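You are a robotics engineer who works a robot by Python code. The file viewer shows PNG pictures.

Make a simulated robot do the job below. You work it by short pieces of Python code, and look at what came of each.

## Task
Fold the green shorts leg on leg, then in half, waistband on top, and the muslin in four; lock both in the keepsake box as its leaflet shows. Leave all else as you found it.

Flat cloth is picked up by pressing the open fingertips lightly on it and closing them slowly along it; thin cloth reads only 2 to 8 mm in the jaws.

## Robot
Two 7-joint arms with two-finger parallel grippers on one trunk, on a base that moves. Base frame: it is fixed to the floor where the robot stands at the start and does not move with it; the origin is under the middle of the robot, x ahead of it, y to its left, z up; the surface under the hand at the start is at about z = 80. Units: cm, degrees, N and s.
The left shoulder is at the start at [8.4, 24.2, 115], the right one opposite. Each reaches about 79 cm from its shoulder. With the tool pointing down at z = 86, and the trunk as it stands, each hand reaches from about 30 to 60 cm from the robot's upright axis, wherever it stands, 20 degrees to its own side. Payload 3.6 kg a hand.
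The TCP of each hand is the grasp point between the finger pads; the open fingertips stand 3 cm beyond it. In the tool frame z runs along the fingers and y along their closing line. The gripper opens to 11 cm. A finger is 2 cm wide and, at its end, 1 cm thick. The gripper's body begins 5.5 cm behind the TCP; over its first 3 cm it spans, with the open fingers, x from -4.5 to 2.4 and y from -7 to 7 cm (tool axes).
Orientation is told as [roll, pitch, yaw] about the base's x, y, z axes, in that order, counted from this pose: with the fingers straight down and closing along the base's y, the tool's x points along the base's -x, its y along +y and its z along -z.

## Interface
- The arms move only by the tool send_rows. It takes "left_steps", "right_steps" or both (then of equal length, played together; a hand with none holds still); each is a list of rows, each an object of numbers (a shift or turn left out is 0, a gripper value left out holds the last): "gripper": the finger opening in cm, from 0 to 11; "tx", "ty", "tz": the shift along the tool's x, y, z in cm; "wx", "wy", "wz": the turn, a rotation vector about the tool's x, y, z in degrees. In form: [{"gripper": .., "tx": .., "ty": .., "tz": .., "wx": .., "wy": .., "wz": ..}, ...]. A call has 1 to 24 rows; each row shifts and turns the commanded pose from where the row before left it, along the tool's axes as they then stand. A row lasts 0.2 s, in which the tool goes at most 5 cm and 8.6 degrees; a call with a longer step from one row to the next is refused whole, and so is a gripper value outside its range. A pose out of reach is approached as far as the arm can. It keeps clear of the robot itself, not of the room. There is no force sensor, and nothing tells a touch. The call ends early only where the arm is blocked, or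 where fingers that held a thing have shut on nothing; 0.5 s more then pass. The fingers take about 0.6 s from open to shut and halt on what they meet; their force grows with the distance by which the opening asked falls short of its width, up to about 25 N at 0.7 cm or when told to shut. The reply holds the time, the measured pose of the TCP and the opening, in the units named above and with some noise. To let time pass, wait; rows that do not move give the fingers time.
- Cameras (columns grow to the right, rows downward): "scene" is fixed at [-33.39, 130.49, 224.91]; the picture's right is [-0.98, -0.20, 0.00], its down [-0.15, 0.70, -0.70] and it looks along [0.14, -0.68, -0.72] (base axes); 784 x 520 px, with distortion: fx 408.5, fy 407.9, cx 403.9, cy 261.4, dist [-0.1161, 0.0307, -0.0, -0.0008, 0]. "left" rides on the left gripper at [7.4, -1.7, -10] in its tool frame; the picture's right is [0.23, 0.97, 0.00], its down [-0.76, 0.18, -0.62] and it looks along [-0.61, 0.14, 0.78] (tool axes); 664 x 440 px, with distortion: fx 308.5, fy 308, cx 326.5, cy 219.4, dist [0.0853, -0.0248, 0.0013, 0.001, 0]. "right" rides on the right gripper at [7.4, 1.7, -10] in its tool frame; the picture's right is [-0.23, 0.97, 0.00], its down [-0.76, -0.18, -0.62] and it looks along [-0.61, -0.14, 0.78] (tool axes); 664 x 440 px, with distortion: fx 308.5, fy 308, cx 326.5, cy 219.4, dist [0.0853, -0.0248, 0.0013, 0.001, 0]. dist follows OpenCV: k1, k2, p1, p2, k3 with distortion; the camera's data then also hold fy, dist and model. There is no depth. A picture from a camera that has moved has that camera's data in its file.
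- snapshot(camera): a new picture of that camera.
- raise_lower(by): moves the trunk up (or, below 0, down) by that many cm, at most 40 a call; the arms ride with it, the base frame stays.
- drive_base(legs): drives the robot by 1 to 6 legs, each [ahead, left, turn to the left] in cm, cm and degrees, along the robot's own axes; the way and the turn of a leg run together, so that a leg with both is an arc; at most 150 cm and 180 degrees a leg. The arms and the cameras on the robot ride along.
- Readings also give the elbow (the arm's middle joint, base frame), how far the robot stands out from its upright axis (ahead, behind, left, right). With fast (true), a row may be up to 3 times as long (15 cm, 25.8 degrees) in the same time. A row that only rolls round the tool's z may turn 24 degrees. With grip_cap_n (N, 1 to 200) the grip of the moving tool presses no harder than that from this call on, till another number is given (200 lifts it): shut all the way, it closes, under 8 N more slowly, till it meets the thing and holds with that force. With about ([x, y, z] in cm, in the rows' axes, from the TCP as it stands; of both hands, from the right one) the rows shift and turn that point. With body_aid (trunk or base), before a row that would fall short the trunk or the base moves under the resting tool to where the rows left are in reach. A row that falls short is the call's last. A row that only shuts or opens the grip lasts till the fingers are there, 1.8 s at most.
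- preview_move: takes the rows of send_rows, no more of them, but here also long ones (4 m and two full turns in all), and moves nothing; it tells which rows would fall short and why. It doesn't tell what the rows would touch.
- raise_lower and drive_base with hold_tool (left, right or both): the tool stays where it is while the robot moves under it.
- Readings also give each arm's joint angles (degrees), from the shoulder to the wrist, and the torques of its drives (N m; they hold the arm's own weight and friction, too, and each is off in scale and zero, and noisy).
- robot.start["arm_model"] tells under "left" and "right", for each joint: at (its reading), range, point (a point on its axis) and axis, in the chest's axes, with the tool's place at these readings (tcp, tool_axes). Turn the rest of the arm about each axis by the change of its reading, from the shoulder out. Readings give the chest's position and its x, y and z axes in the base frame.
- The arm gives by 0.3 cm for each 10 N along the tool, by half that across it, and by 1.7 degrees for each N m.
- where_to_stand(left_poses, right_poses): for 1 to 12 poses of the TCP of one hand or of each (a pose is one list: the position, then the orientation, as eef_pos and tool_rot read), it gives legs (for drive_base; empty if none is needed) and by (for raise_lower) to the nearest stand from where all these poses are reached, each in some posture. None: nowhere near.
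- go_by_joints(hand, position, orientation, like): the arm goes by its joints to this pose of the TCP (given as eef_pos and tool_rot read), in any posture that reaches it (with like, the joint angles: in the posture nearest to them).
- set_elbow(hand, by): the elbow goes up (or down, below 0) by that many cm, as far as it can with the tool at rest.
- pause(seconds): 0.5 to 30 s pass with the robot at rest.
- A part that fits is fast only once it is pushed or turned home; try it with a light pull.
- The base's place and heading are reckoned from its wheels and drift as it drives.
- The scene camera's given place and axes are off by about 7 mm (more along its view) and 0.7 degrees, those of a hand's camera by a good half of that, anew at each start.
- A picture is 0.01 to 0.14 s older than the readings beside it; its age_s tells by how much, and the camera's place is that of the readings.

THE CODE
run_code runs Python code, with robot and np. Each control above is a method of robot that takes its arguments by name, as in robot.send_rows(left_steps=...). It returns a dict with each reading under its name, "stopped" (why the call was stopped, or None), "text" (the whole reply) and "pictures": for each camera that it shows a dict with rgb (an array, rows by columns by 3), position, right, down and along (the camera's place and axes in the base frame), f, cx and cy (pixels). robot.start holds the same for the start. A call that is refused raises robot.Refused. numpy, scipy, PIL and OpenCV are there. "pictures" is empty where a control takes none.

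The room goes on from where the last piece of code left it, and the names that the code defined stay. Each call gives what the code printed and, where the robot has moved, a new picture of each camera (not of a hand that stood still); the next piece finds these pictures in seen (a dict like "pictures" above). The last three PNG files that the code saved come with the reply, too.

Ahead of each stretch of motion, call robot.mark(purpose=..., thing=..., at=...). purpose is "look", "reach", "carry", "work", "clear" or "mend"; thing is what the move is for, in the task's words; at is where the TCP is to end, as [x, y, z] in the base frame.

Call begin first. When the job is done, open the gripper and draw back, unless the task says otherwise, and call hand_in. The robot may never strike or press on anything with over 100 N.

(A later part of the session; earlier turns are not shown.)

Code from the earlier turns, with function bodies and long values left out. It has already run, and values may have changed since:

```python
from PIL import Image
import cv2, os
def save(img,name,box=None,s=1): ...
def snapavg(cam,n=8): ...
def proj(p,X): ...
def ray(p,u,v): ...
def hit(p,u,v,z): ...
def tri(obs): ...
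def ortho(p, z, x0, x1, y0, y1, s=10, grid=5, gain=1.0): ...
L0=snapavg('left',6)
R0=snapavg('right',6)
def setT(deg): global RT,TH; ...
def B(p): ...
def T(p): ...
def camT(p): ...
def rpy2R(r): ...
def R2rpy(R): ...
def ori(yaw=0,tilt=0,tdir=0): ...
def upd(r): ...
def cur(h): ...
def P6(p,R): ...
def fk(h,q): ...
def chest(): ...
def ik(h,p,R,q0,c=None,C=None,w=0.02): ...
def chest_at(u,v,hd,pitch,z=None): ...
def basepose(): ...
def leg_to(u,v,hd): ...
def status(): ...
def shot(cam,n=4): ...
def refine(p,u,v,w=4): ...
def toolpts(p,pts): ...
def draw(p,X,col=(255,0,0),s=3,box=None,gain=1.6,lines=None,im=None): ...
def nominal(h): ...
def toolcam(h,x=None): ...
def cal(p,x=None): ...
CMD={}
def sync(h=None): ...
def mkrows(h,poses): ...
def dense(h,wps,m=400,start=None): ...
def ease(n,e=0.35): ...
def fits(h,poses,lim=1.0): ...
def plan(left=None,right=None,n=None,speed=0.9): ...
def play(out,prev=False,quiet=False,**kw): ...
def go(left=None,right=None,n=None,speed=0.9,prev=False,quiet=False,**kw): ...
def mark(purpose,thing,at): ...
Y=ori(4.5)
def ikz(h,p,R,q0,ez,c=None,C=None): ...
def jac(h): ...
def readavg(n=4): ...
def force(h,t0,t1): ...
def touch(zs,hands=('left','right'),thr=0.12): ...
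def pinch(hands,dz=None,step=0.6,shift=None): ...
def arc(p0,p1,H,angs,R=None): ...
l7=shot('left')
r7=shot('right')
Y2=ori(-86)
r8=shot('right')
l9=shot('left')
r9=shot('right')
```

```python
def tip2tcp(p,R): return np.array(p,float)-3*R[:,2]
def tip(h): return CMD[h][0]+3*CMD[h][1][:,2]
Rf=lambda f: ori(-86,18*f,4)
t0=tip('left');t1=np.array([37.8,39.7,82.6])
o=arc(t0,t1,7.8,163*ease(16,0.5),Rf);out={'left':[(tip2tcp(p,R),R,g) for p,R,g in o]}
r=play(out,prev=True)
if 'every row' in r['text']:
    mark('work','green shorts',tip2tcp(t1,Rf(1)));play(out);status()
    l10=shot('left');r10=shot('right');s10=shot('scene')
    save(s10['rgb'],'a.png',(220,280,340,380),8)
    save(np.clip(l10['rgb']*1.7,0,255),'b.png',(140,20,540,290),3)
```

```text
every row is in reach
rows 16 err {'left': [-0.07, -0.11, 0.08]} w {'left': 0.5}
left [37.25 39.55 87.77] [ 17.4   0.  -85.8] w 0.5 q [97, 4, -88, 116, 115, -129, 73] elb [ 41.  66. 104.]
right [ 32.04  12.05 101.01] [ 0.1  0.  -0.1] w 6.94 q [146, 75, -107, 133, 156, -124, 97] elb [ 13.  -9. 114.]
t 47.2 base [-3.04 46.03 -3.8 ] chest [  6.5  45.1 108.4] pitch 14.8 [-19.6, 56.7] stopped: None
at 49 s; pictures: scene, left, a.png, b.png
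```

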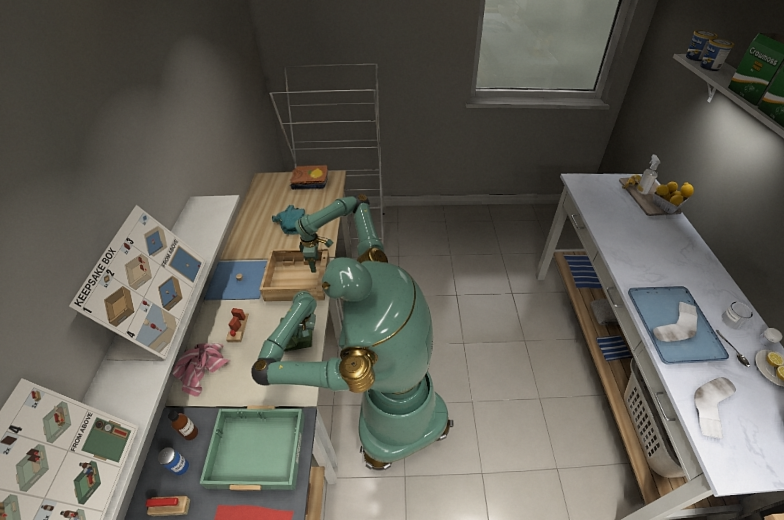

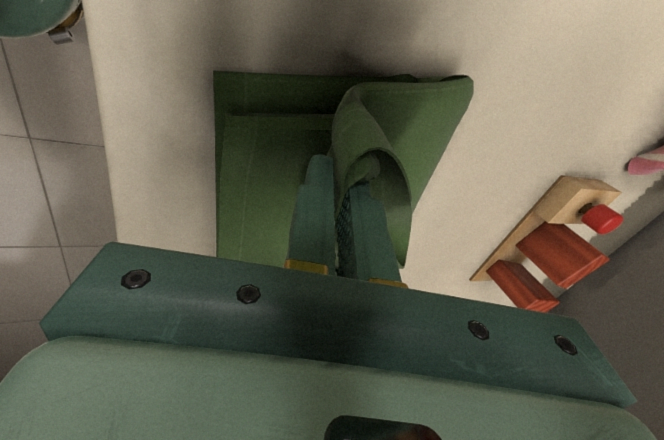

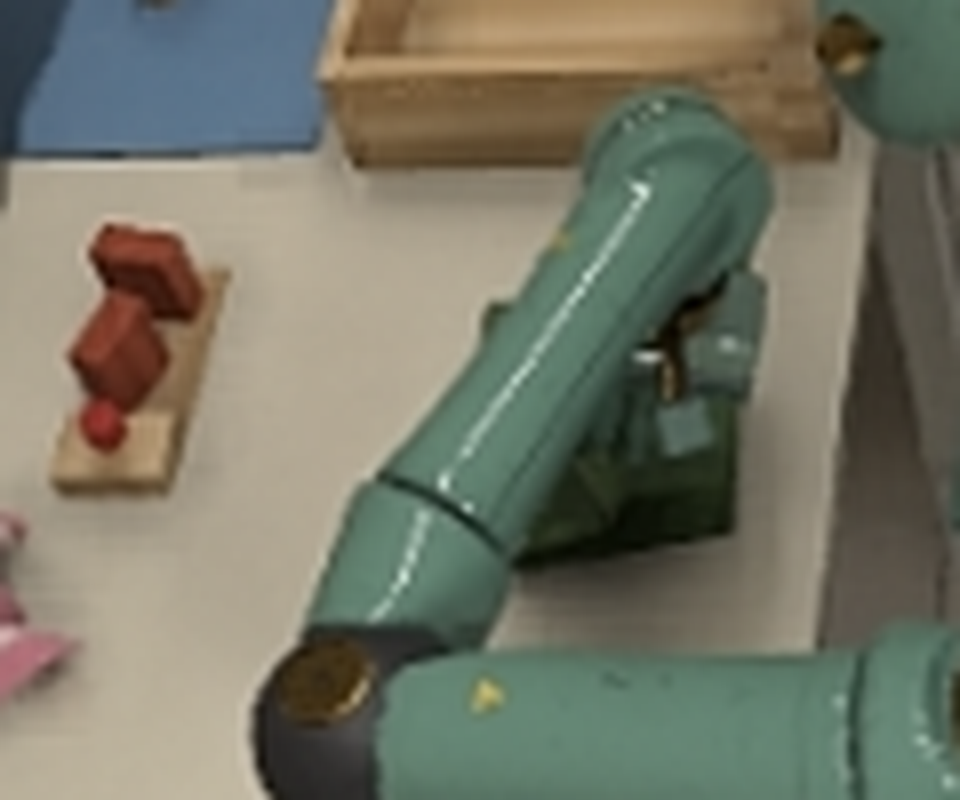

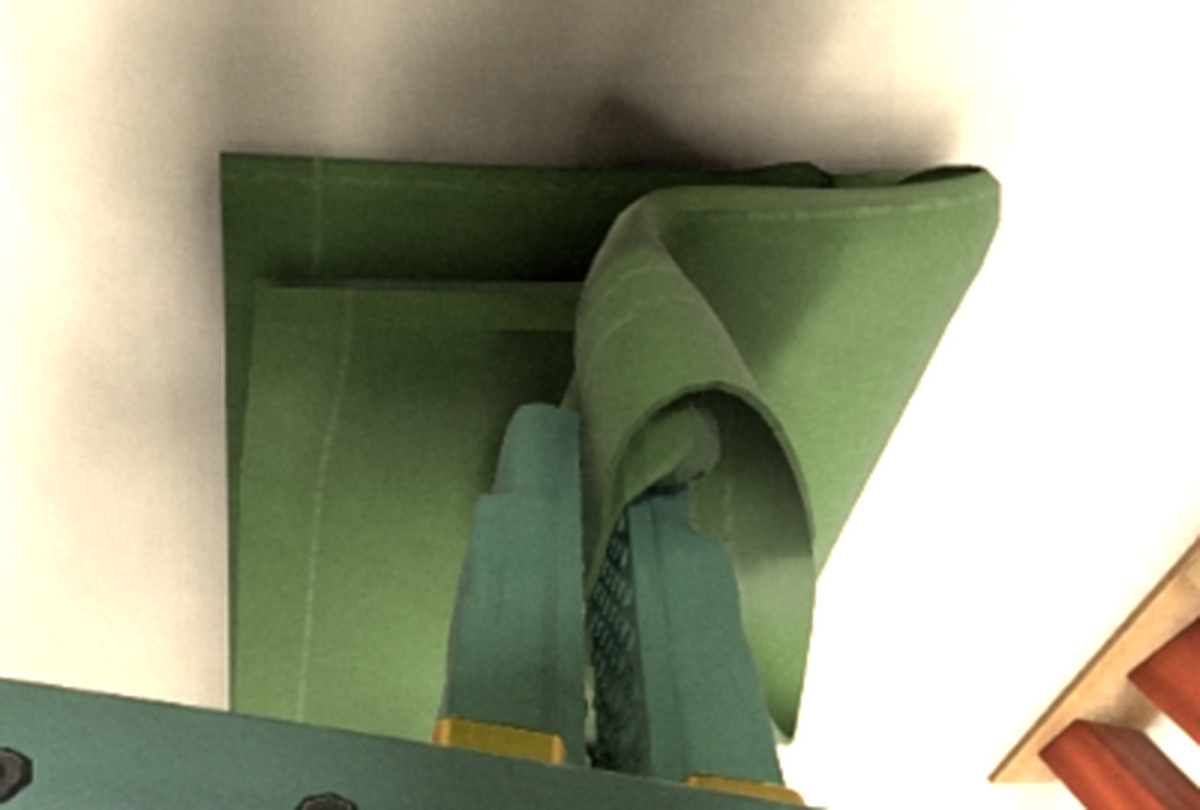

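```python
save(np.hstack([ortho(cal(l10),80.8,24,56,20,50,22,5,1.6),ortho(cal(r10),80.8,24,56,20,50,22,5)]),'a.png')
print(np.round(tip('left'),2))
```

```text
[38.22 39.73 84.83]
at 49 s; pictures: a.png
```

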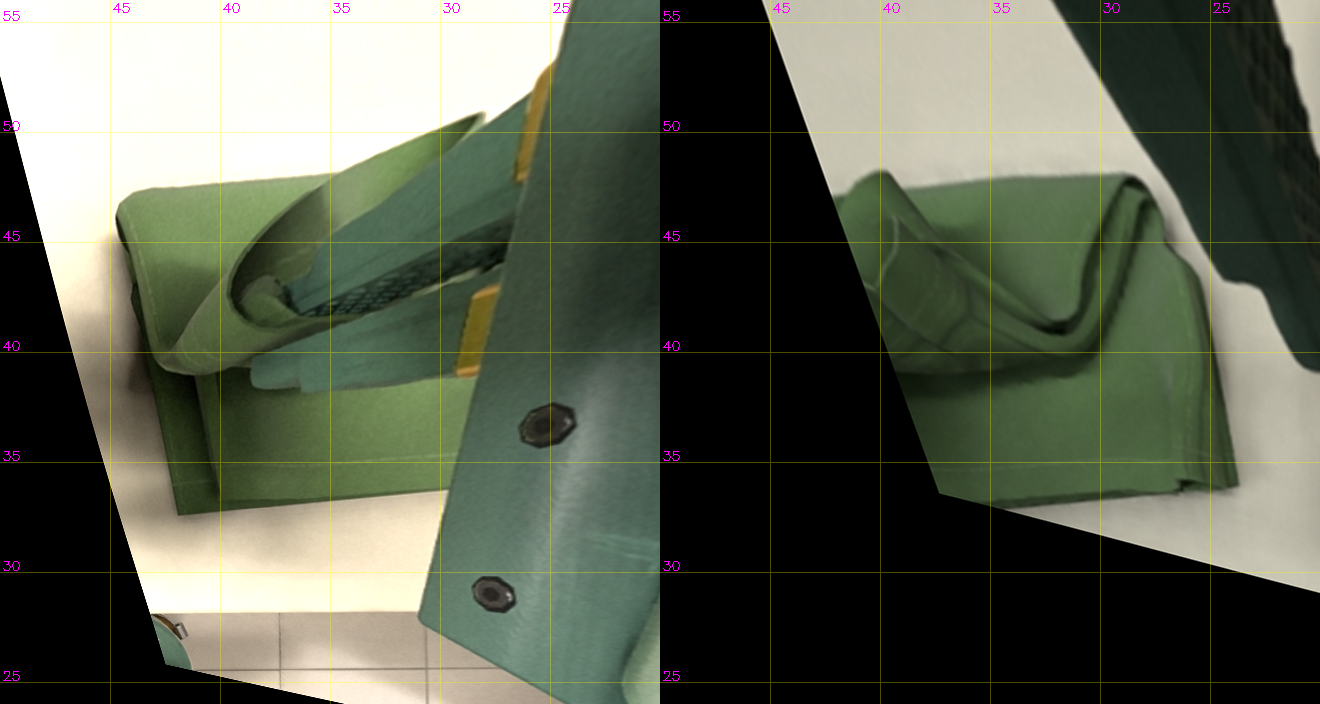

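```python
Ra=ori(-86,28,4)
w=[(tip2tcp([37.4,39.5,82.8],Ra),Ra)]
go(left=w,n=4)
mark('clear','green shorts',[36,42,97])
go(left=[(tip2tcp([35.9,39.4,83.5],Ra),Ra,3.5)],n=3)
Rb=ori(-86,15,4)
go(left=[(tip2tcp([33.2,39.3,85.5],Ra),Ra,3.5),(tip2tcp([33.5,40,89.5],Rb),Rb,3.5),([40,41,97],Y2,7)],speed=0.7)
status()
l11=shot('left');r11=shot('right');s11=shot('scene')
save(np.hstack([ortho(cal(l11),81.3,24,56,20,50,22,5,1.6),ortho(cal(r11),81,24,56,20,50,22,5)]),'a.png')
```

```text
rows 4 err {'left': [-0.13, -0.06, 0.1]} w {'left': 0.5}
rows 3 err {'left': [-0.1, -0.12, 0.13]} w {'left': 3.5}
rows 7 err {'left': [-0.0, -0.1, 0.14]} w {'left': 7.0}
left [40.   40.9  97.14] [ -0.3   0.  -86.2] w 7.0 q [104, 8, -74, 103, 143, -134, 63] elb [ 41.  69. 108.]
right [ 32.05  12.06 101.01] [ 0.1  0.  -0.1] w 6.94 q [146, 75, -107, 133, 156, -124, 97] elb [ 13.  -9. 114.]
t 53.6 base [-3.04 46.03 -3.8 ] chest [  6.5  45.1 108.4] pitch 14.8 [-19.6, 56.7] stopped: None
at 54 s; pictures: scene, left, a.png
```

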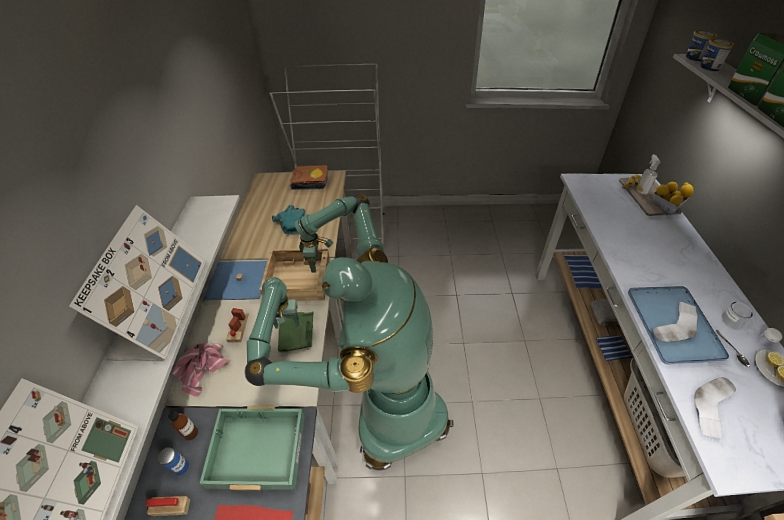

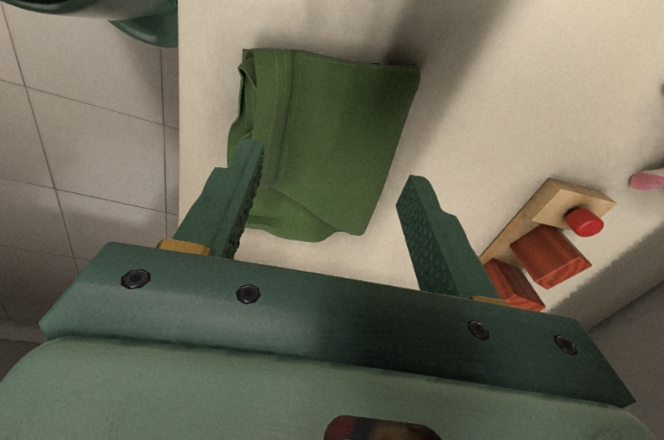

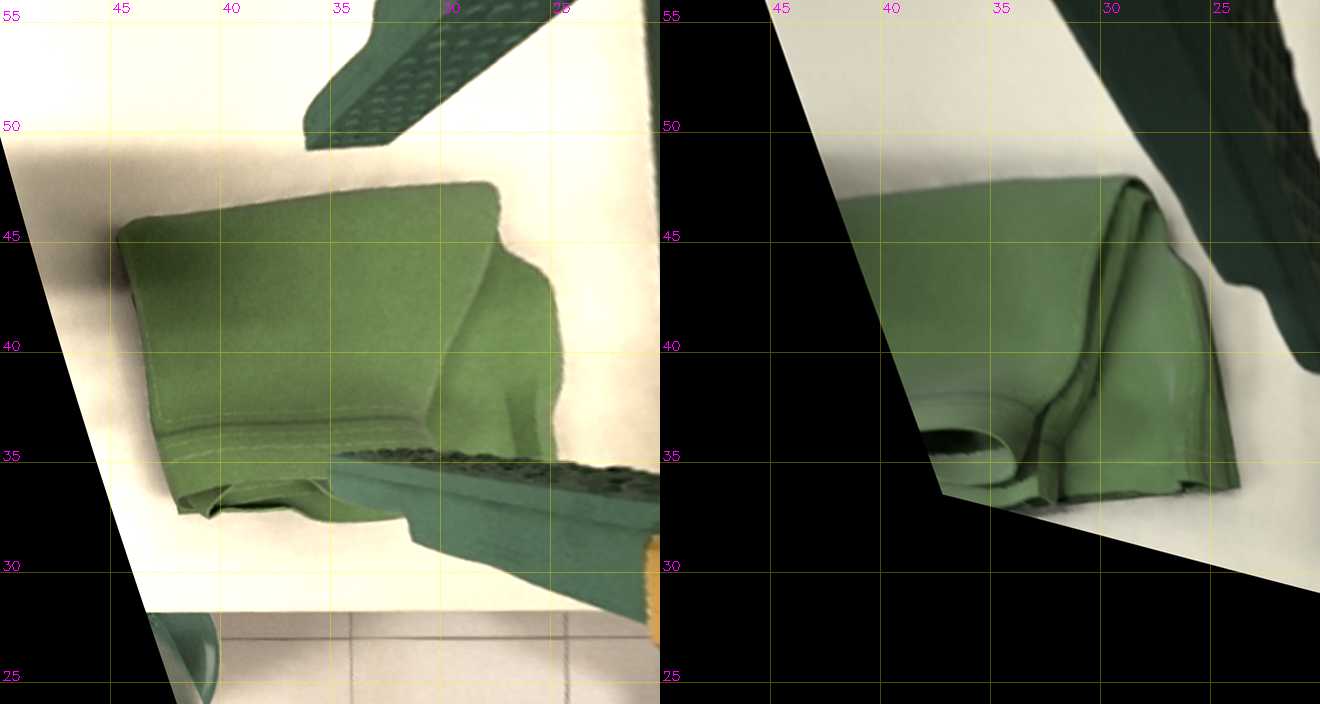

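```python
R0c=camT(R0);R0c['cam']='right';R0c['tcp']=T(robot.start['right_eef_pos']);R0c['R']=RT.T@rpy2R(robot.start['right_tool_rot'])
L0c=camT(L0);L0c['cam']='left';L0c['tcp']=T(robot.start['left_eef_pos']);L0c['R']=RT.T@rpy2R(robot.start['left_tool_rot'])
def zoom(p,box,s=4,gain=1.0,step=20):
    im=Image.fromarray(np.clip(p['rgb']*gain,0,255).astype(np.uint8)).crop(box);im=np.array(im.resize((im.width*s,im.height*s),Image.BICUBIC))
    for x in range((box[0]//step+1)*step,box[2],step):
        j=int((x-box[0]+0.5)*s);cv2.line(im,(j,0),(j,8),(255,0,255),1);cv2.putText(im,str(x),(j+2,18),0,0.4,(255,0,255),1)
    for y in range((box[1]//step+1)*step,box[3],step):
        i=int((y-box[1]+0.5)*s);cv2.line(im,(0,i),(8,i),(255,0,255),1);cv2.putText(im,str(y),(10,i+4),0,0.4,(255,0,255),1)
    return im
save(zoom(r8,(50,10,430,290),4,1.2),'a.png')
save(zoom(r7,(0,30,310,330),4,1.2),'b.png')
save(np.hstack([ortho(cal(r8),88.5,25,60,-12,22,20,5,1.2),ortho(cal(R0c),88.5,25,60,-12,22,20,5)]),'c.png')
```

```text
at 54 s; pictures: a.png, b.png, c.png
```

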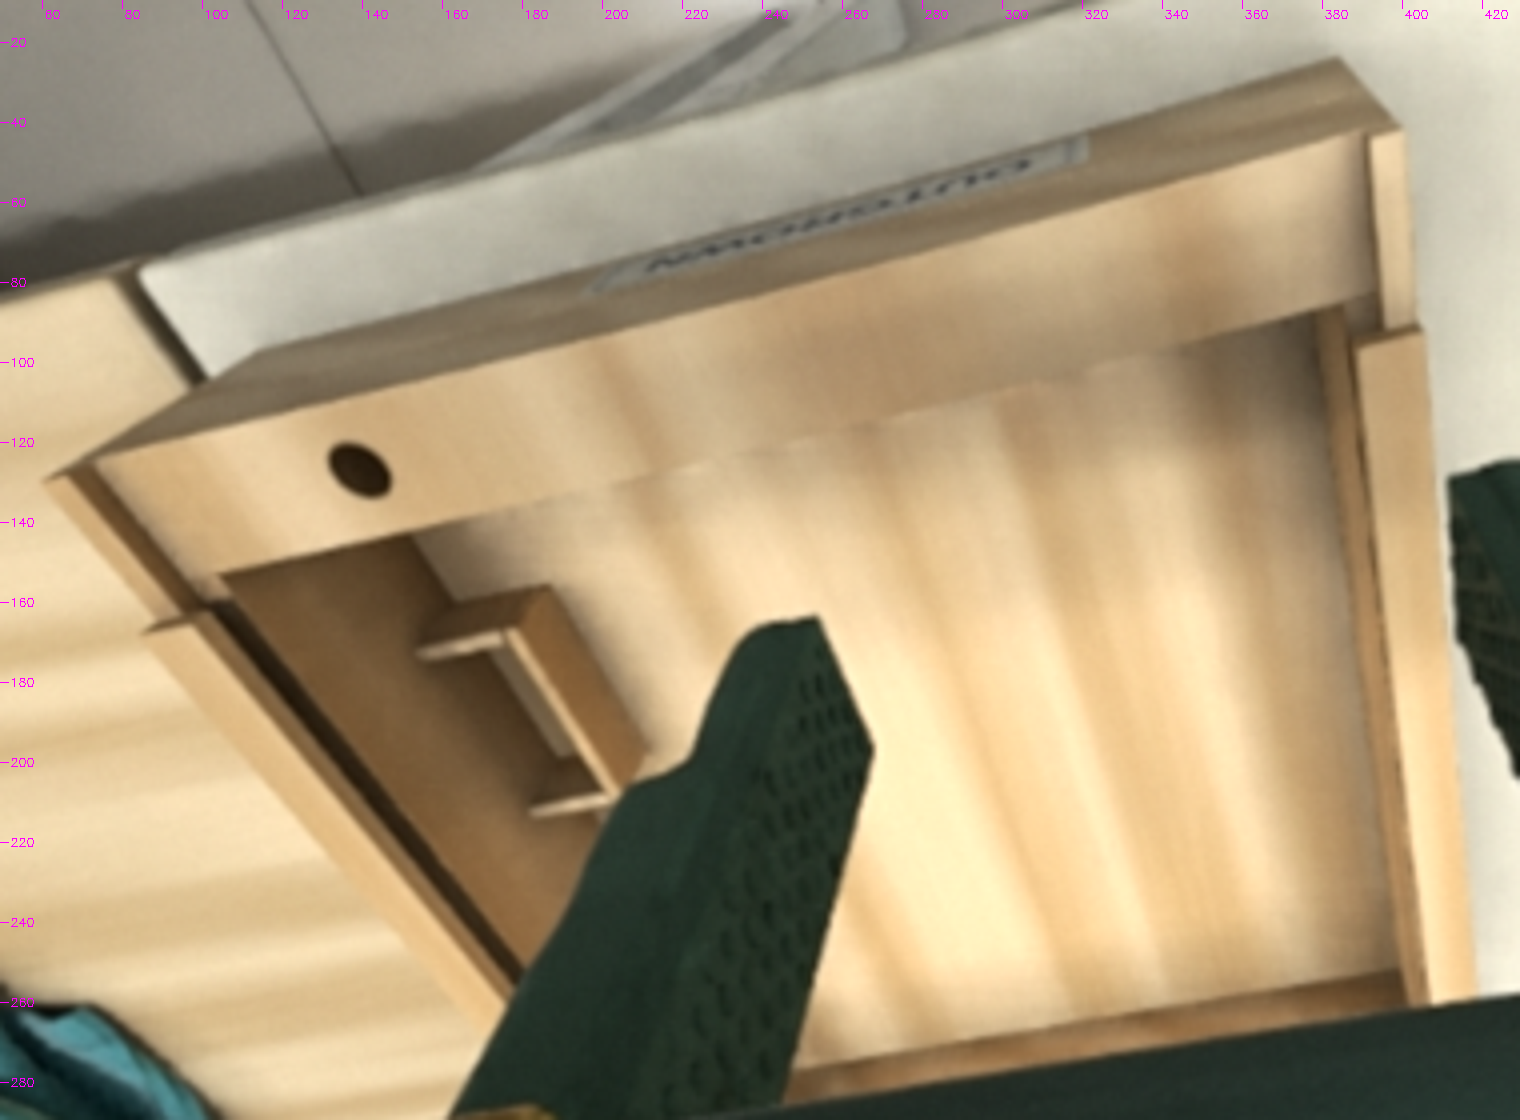

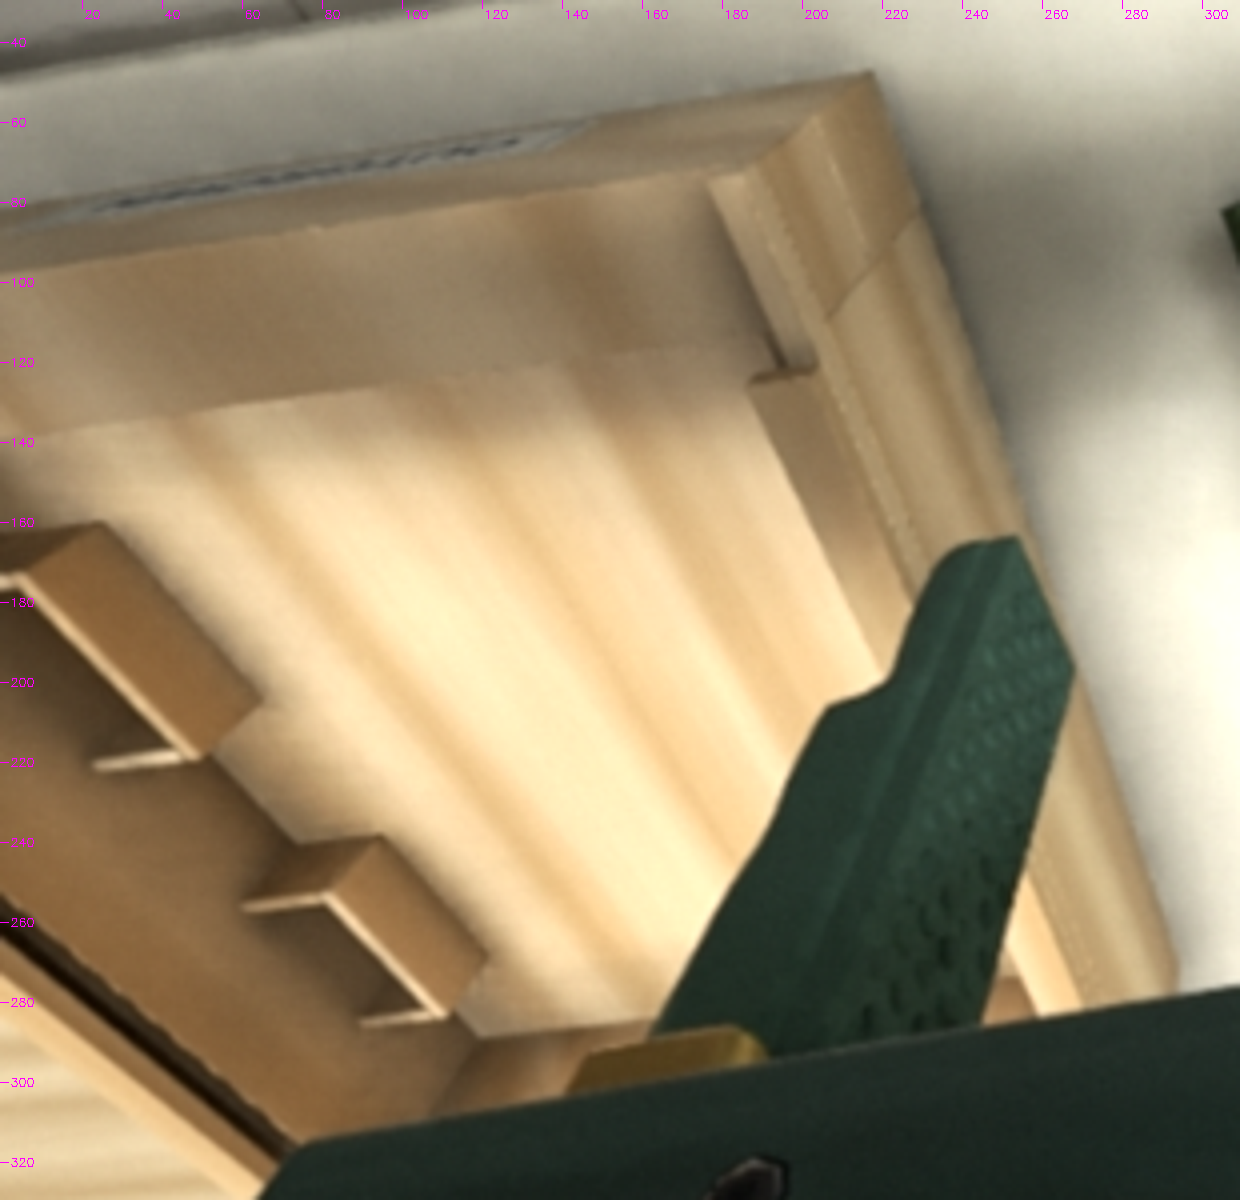

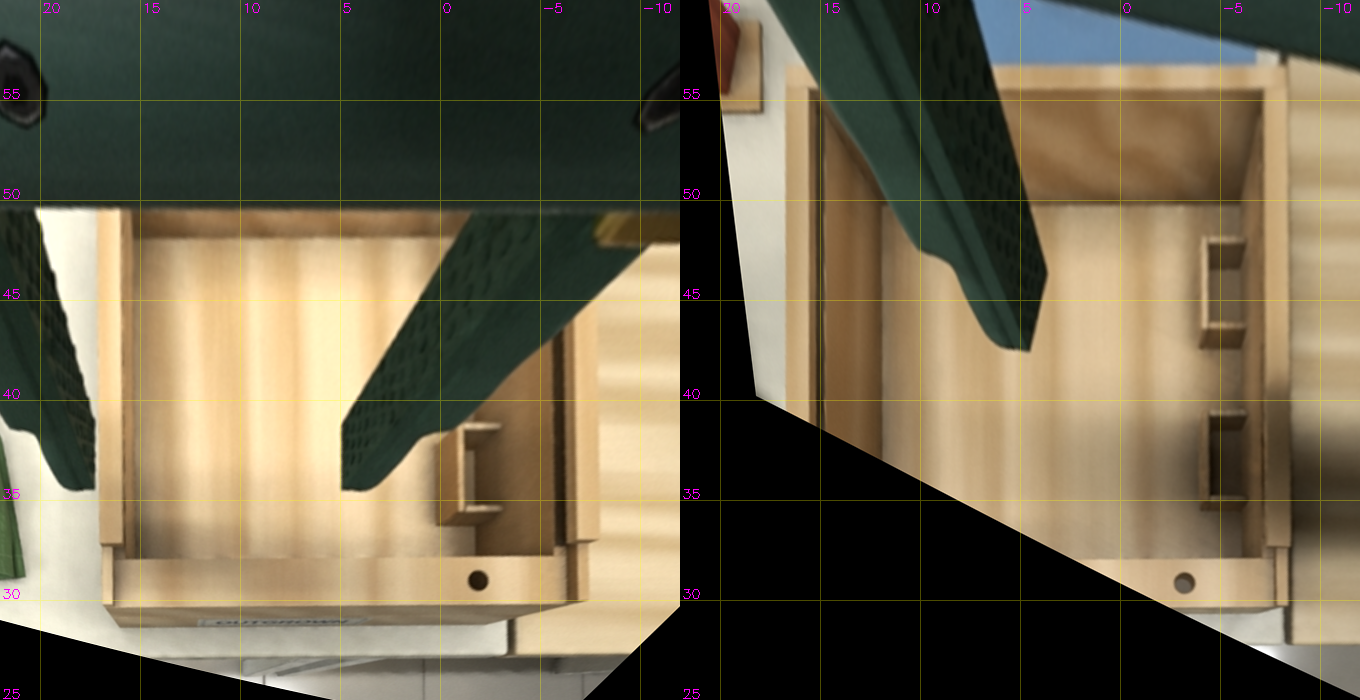

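```python
def Z(box,s,x,y): return (box[0]+x/s-0.5,box[1]+y/s-0.5)
b8=(50,10);b7=(0,30)
for n,(a,b) in dict(lipL=((1356,345),(748,385)),cheekL=((1367,135),(706,180)),botFL=((1340,57),(873,71)),pock1_topF=((516,626),(22,572)),pock1_botF=((551,584),(102,520)),pock1_wall_back=((530,815),(93,768)),pock1_botB=((652,752),(262,703))).items():
    print(n,*[np.round(x,2) for x in tri([(cal(r8),*Z(b8,4,*a)),(cal(r7),*Z(b7,4,*b))])])
print('pock2',[np.round(hit(cal(r7),*Z(b7,4,*q),z),1) for q,z in(((330,895),83.3),((447,1018),83.3),((478,1036),80.9),((382,835),80.9))])
Rg=ori(95,10,185)
go(right=[([44,32,97],ori(85,8,185),6),(tip2tcp([46,36,84],Rg),Rg,6),(tip2tcp([46,36,80.5],Rg),Rg,6),([44,34,106],ori(80)),([44,12,106],ori(10)),([44,12,99],ori(10)),([44,1,86],ori(10))],left=[([42,58,100],ori(-45),7),([44,62,100],ori(-20),7)],prev=True,n=24) if False else None
def prevlong(**hw):
    out={}
    n=max(len(w) for w in hw.values())
    for h,w in hw.items():
        w=[(np.array(x[0],float),x[1],None) for x in w];out[h+'_steps']=mkrows(h,w+[w[-1]]*(n-len(w)))
    r=robot.preview_move(**out);print(r['text']);return 'every row' in r['text']
prevlong(right=[([44,32,97],ori(85,8,185)),(tip2tcp([46,36,84],Rg),Rg),(tip2tcp([46,36,80.5],Rg),Rg),(tip2tcp([44,36,80.5],ori(95,20,185)),ori(95,20,185)),([42,34,106],ori(80)),([44,12,106],ori(10)),([44,12,99],ori(10)),([44,1,86],ori(10))],left=[([44,60,100],ori(-30))])
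```

```text
lipL [33.07 15.98 87.76] [[ 0.   0.2]
 [-0.1 -0.2]]
cheekL [30.04 16.53 87.23] [[ 0.   0.6]
 [-0.2 -0.6]]
botFL [30.02 17.16 79.64] [[-0.  -0.2]
 [ 0.   0.2]]
pock1_topF [36.92 -4.74 82.5 ] [[-0.  -0.1]
 [ 0.   0.1]]
pock1_botF [36.93 -4.72 80.11] [[-0.2 -0.6]
 [ 0.3  0.6]]
pock1_wall_back [42.4  -7.49 82.5 ] [[-0.1 -0.3]
 [ 0.1  0.3]]
pock1_botB [42.42 -4.53 80.28] [[-0.1 -0.5]
 [ 0.2  0.5]]
pock2 [array([46.9, -3.7, 83.3]), array([52.2, -3.6, 83.3]), array([55.7, -6. , 80.9]), array([46.8, -3.7, 80.9])]
every row is in reach
at 54 s; pictures: scene
```

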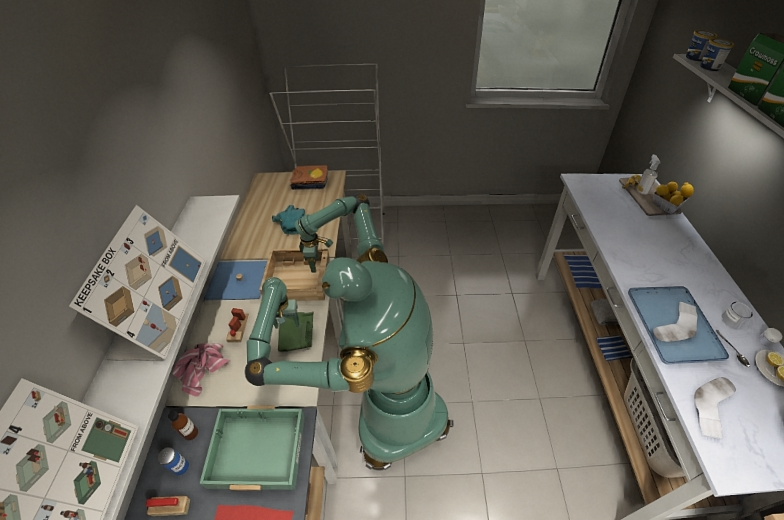

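```python
Rl=ori(0,25,0)
mark('reach','green shorts',tip2tcp([45.9,36,80.6],Rg))
out=plan(right=[([40,22,98],ori(45),6.5),([46.5,34.5,92],ori(88,8,185),6.2),(tip2tcp([45.9,36,83.2],Rg),Rg,6.2)],left=[([48,55,99],ori(-45,10,0),9),([59,57,98],Rl,11)])
r=play(out,prev=True)
if 'every row' in r['text']:
    play(out);status();l12=shot('left',6);r12=shot('right')
    save(np.clip(l12['rgb']*1.7,0,255),'a.png',(130,20,530,300),3.5)
    save(ortho(cal(r12),81,28,56,20,50,25,5),'b.png')
```

```text
every row is in reach
rows 16 err {'left': [-0.1, -0.05, 0.04], 'right': [0.03, 0.09, -0.04]} w {'left': 10.98, 'right': 6.36}
left [58.9  56.95 98.04] [ -0.4 -24.9   0.2] w 10.98 q [103, 34, -74, 100, 107, -118, 105] elb [ 39.  82. 108.]
right [46.45 36.14 86.11] [10.2  0.1 95.1] w 6.36 q [100, 20, -90, 92, 133, -115, 11] elb [ 36.  11. 106.]
t 57.2 base [-3.04 46.03 -3.8 ] chest [  6.5  45.1 108.3] pitch 14.8 [-19.6, 56.7] stopped: None
at 57 s; pictures: scene, right, left, a.png, b.png
```

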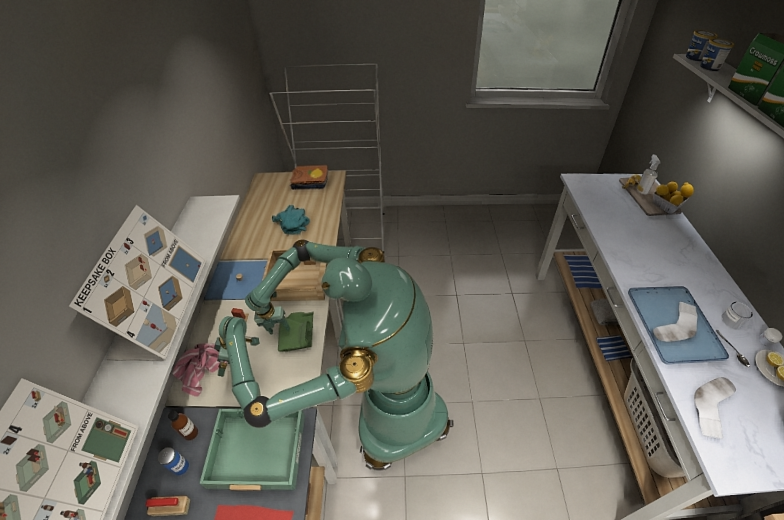

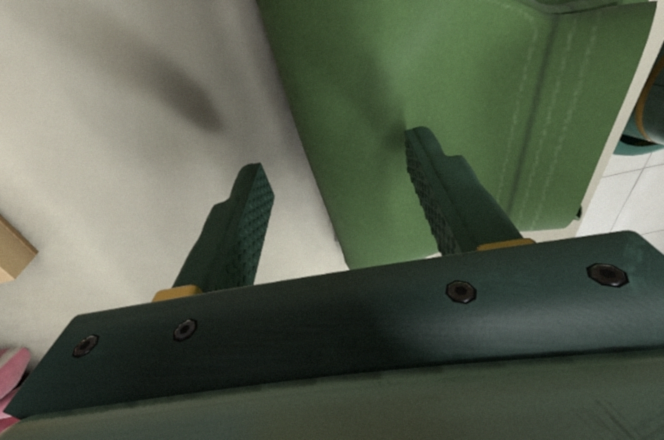

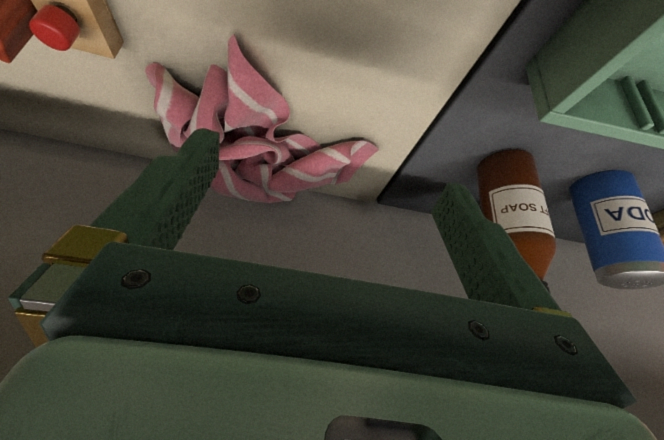

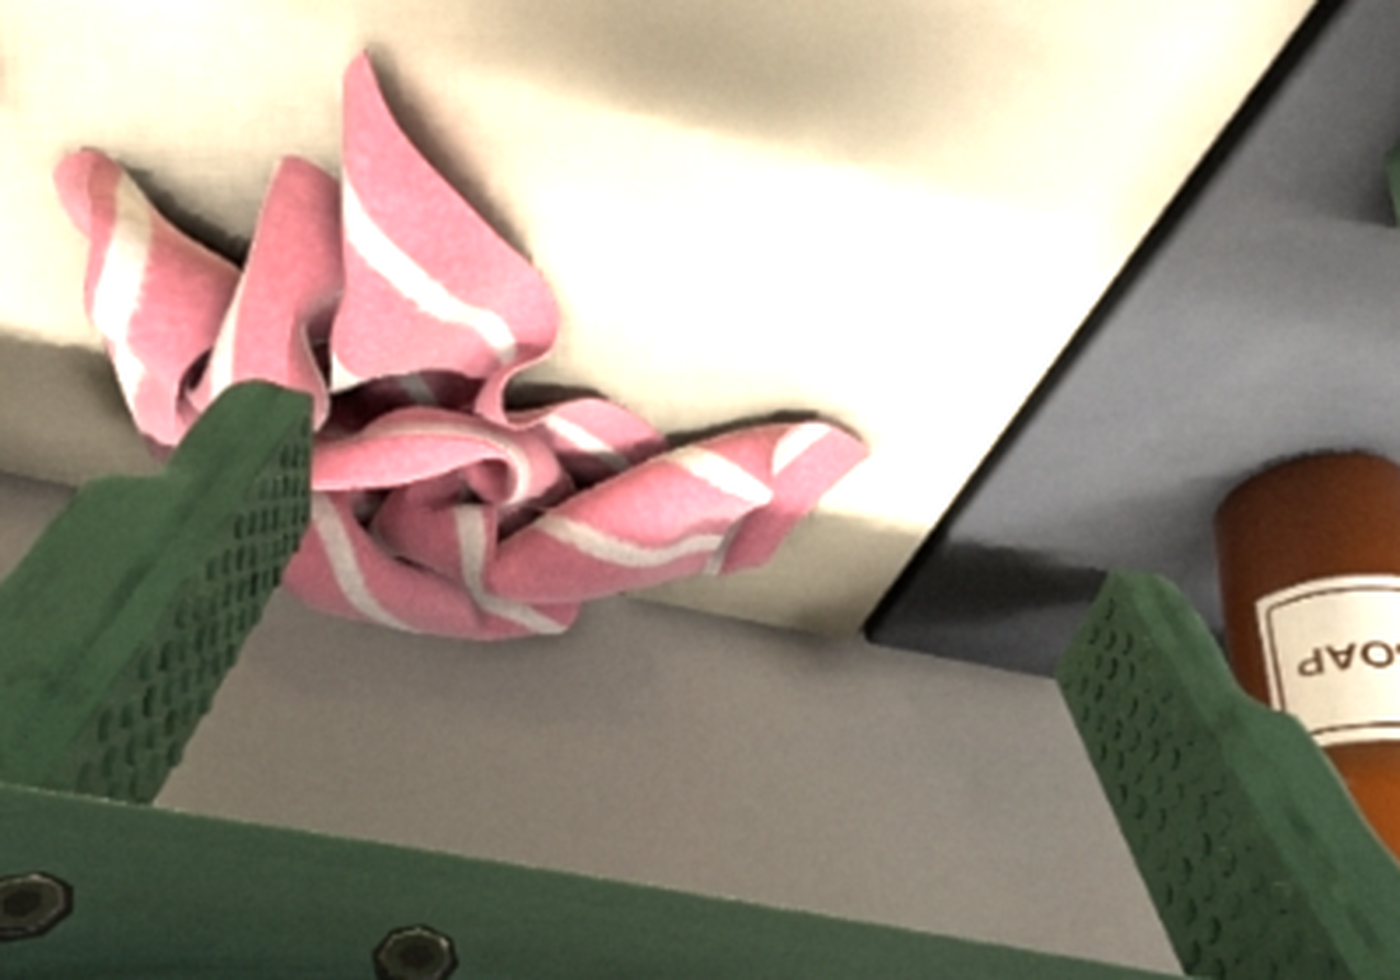

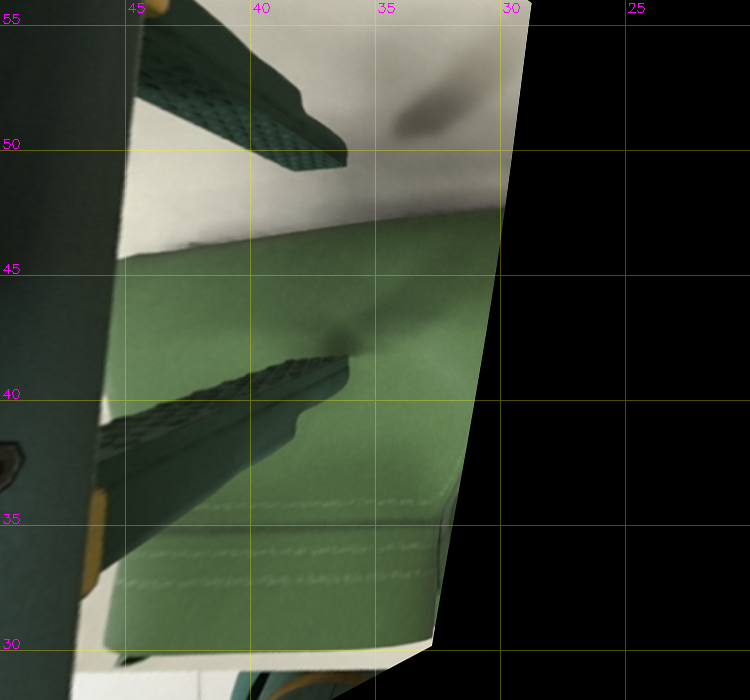

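```python
p=tip2tcp([45.6,36,81.3],Rg)
go(right=[(p,Rg)],n=4)
touch([p[2]-0.4,p[2]-0.7,p[2]-1.0,p[2]-1.25],hands=('right',),thr=0.1)
print(np.round(tip('right'),2))
```

```text
rows 4 err {'right': [0.08, 0.03, -0.01]} w {'right': 6.36}
right 83.85 dz 0.02 F [ 0.5  0.1 -0.4] [16.23, -0.93, 6.82, 0.25, 0.09, 0.08, -0.24]
right 83.55 dz 0.02 F [ 2.9  2.3 -2.3] [16.56, -0.27, 6.53, 0.9, 0.04, 0.21, -0.13]
right 83.25 dz 0.29 F [1.7 1.5 5.6] [13.56, -0.12, 4.79, 0.4, -0.29, 0.27, -0.12]
[45.6 36.  80.3]
at 60 s; pictures: scene, right
```

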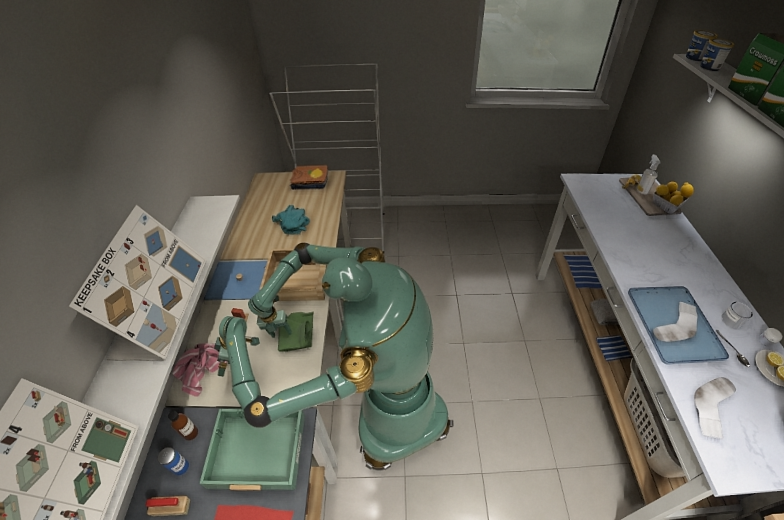

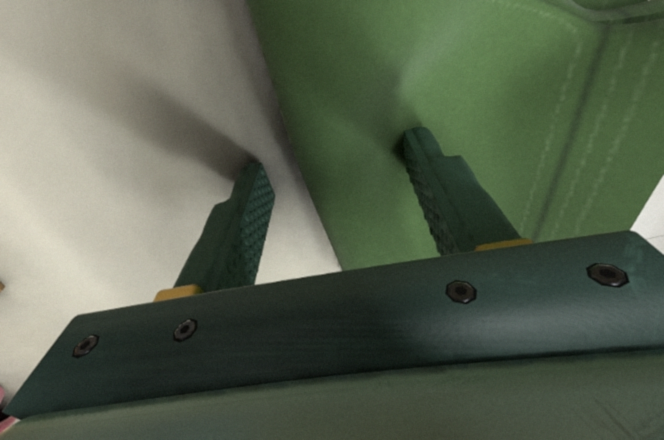

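```python
def scoop(h,yaw,tdir,t0,t1,zt,zin,n=14,gend=1.4,drag=0.0):
    """inner fingertip stays (moves by drag), outer fingertip slides on the table at height zt"""
    g0=CMD[h][2];d=np.array([np.cos(np.radians(tdir)),np.sin(np.radians(tdir)),0])
    inner=tip(h)+d*g0/2*np.cos(np.radians(t0));o=[]
    gs=list(np.linspace(g0,gend,n+1)[1:])
    for i,g in enumerate(gs+[0,0]):
        f=min(1,(i+1)/n);th=t0+(t1-t0)*min(1,f*1.3);R=ori(yaw,th,tdir);ge=max(g,gend*0.8);s_,c_=np.sin(np.radians(th)),np.cos(np.radians(th))
        c=inner-d*(ge/2*c_+drag*f);c[2]=max(zt+ge/2*s_,zin-ge/2*s_)
        o.append((tip2tcp(c,R),R,float(g)))
    return o
mark('reach','green shorts',[44,36,83.4])
play({'right':scoop('right',95,185,10,20,79.88,80.75,n=12)});status()
r13=shot('right');save(np.clip(r13['rgb']*1.4,0,255),'a.png',(180,0,520,280),4)
```

```text
rows 14 err {'right': [0.11, 0.07, 0.13]} w {'right': 0.95}
left [58.93 56.94 98.06] [ -0.4 -24.9   0.1] w 10.98 q [103, 34, -74, 100, 107, -117, 105] elb [ 39.  82. 108.]
right [44.22 35.94 83.51] [20.1  0.1 95.2] w 0.95 q [98, 19, -93, 88, 140, -117, 10] elb [ 36.  12. 104.]
t 63.6 base [-3.04 46.03 -3.8 ] chest [  6.5  45.1 108.3] pitch 14.8 [-19.6, 56.7] stopped: None
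at 65 s; pictures: scene, right, a.png
```

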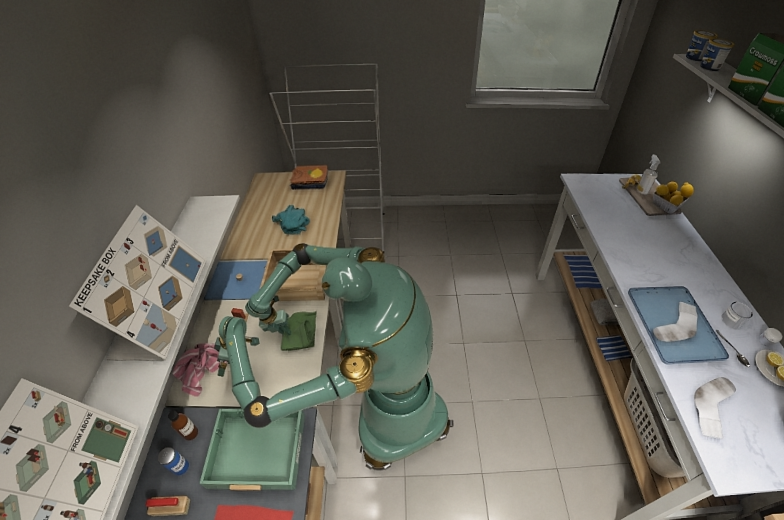

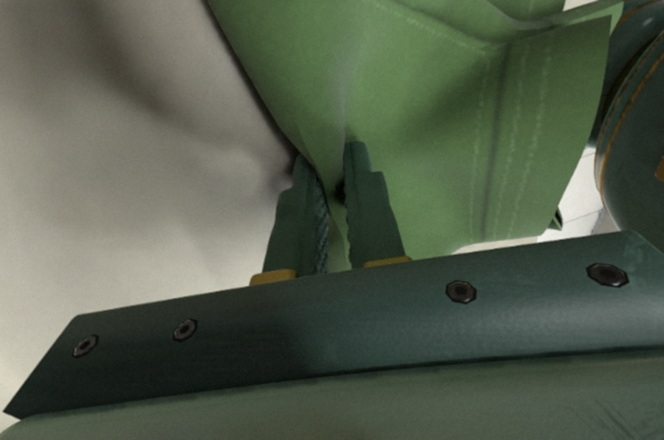

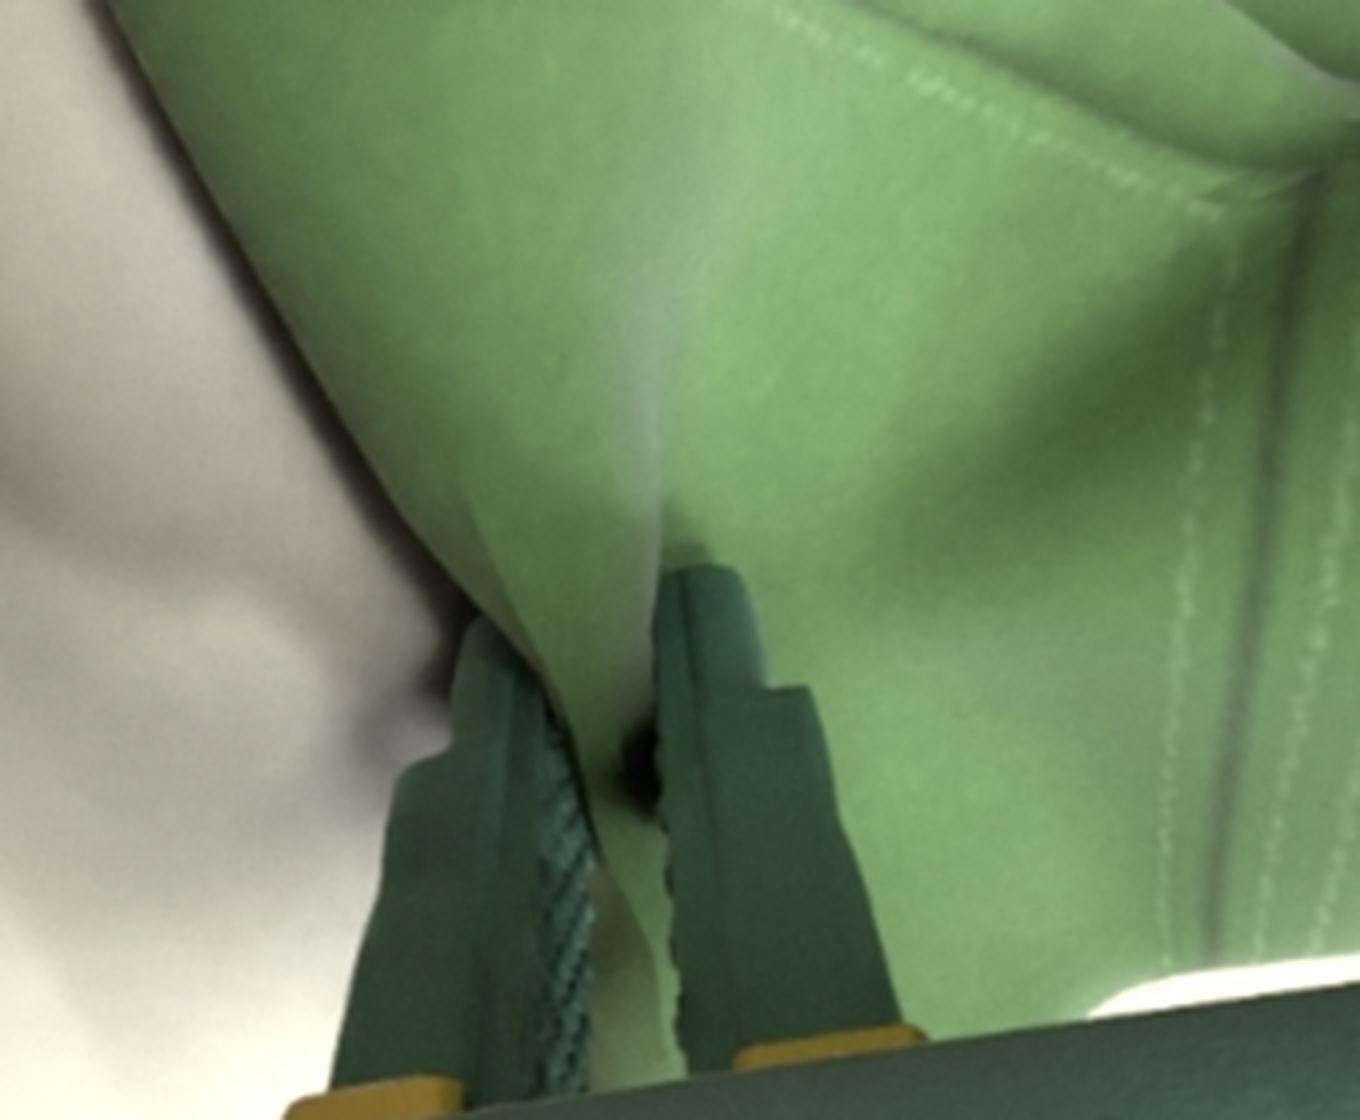

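```python
def W(p,R,g=None): return (tip2tcp(p,R),R,g)
mark('carry','green shorts',[45.4,1.5,85])
go(right=[W([42.5,36,87],ori(95,25,185)),W([42,33,99],ori(85,25,175)),W([44,19,102],ori(40,25,130)),W([45.3,7,100.5],ori(5,25,95))],speed=0.6)
status();r14=shot('right');s14=shot('scene')
save(np.clip(s14['rgb']*1.3,0,255),'a.png',(240,210,350,320),9)
```

```text
!!! STOP None {'right': [-0.3, 10.65, -9.56]}
t: 66.2
left_eef_pos: [44.64, 68.76, 98.02]
left_tool_rot: [-0.4, -24.9, 13.1]
left_width: 10.98
left_joint angles: [102.7, 33.7, -73.5, 99.6, 107.0, -117.4, 105.0]
left_joint torques: [17.32, -0.16, 6.67, -0.26, -0.37, -0.05, -0.01]
left_elbow: [19.11, 88.7, 107.71]
right_eef_pos: [34.68, 44.45, 94.63]
right_tool_rot: [24.8, 0.2, 104.4]
right_width: 0.9
right_joint angles: [112.6, 19.2, -93.3, 87.1, 164.0, -126.2, 18.9]
right_joint torques: [16.99, -0.51, 6.55, -1.24, 0.38, 0.3, -0.16]
right_elbow: [32.79, 19.1, 111.8]
right hand out of reach, approached as far as the arm can: row 6 (row 6: joint 5 at its end (1 is at the shoulder); short by 1.7 cm and 1.0 degrees)
right joints allow a turn about the tool's z of: [160.0, -200.0]
trunk travel left (down, up): [-19.6, 56.7]
robot x, y, heading: [-13.32, 44.17, 9.2]
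stands out: [64.0, 29.0, 46.0, 38.0]
chest position: [-3.77, 45.46, 108.32]
chest axes: [[0.9547, 0.1509, -0.2563], [-0.1562, 0.9877, -0.0001], [0.2532, 0.0402, 0.9666]]
Traceback (most recent call last):
  File "code32", line 4, in <module>
    go(right=[W([42.5,36,87],ori(95,25,185)),W([42,33,99],ori(85,25,175)),W([44,19,102],ori(40,25,130)),W([45.3,7,100.5],ori(5,25,95))],speed=0.6)
    ~~^^^^^^^^^^^^^^^^^^^^^^^^^^^^^^^^^^^^^^^^^^^^^^^^^^^^^^^^^^^^^^^^^^^^^^^^^^^^^^^^^^^^^^^^^^^^^^^^^^^^^^^^^^^^^^^^^^^^^^^^^^^^^^^^^^^^^^^^^^^^
  File "code11", line 50, in go
    def go(left=None,right=None,n=None,speed=0.9,prev=False,quiet=False,**kw): return play(plan(left,right,n,speed),prev,quiet,**kw)
                                                                                      ~~~~^^^^^^^^^^^^^^^^^^^^^^^^^^^^^^^^^^^^^^^^^^
  File "code11", line 47, in play
    print('!!! STOP',r['stopped'],err);print(r['text']);sync();raise RuntimeError('stopped')
                                                               ^^^^^^^^^^^^^^^^^^^^^^^^^^^^^
RuntimeError: stopped
at 66 s; pictures: scene, right
```

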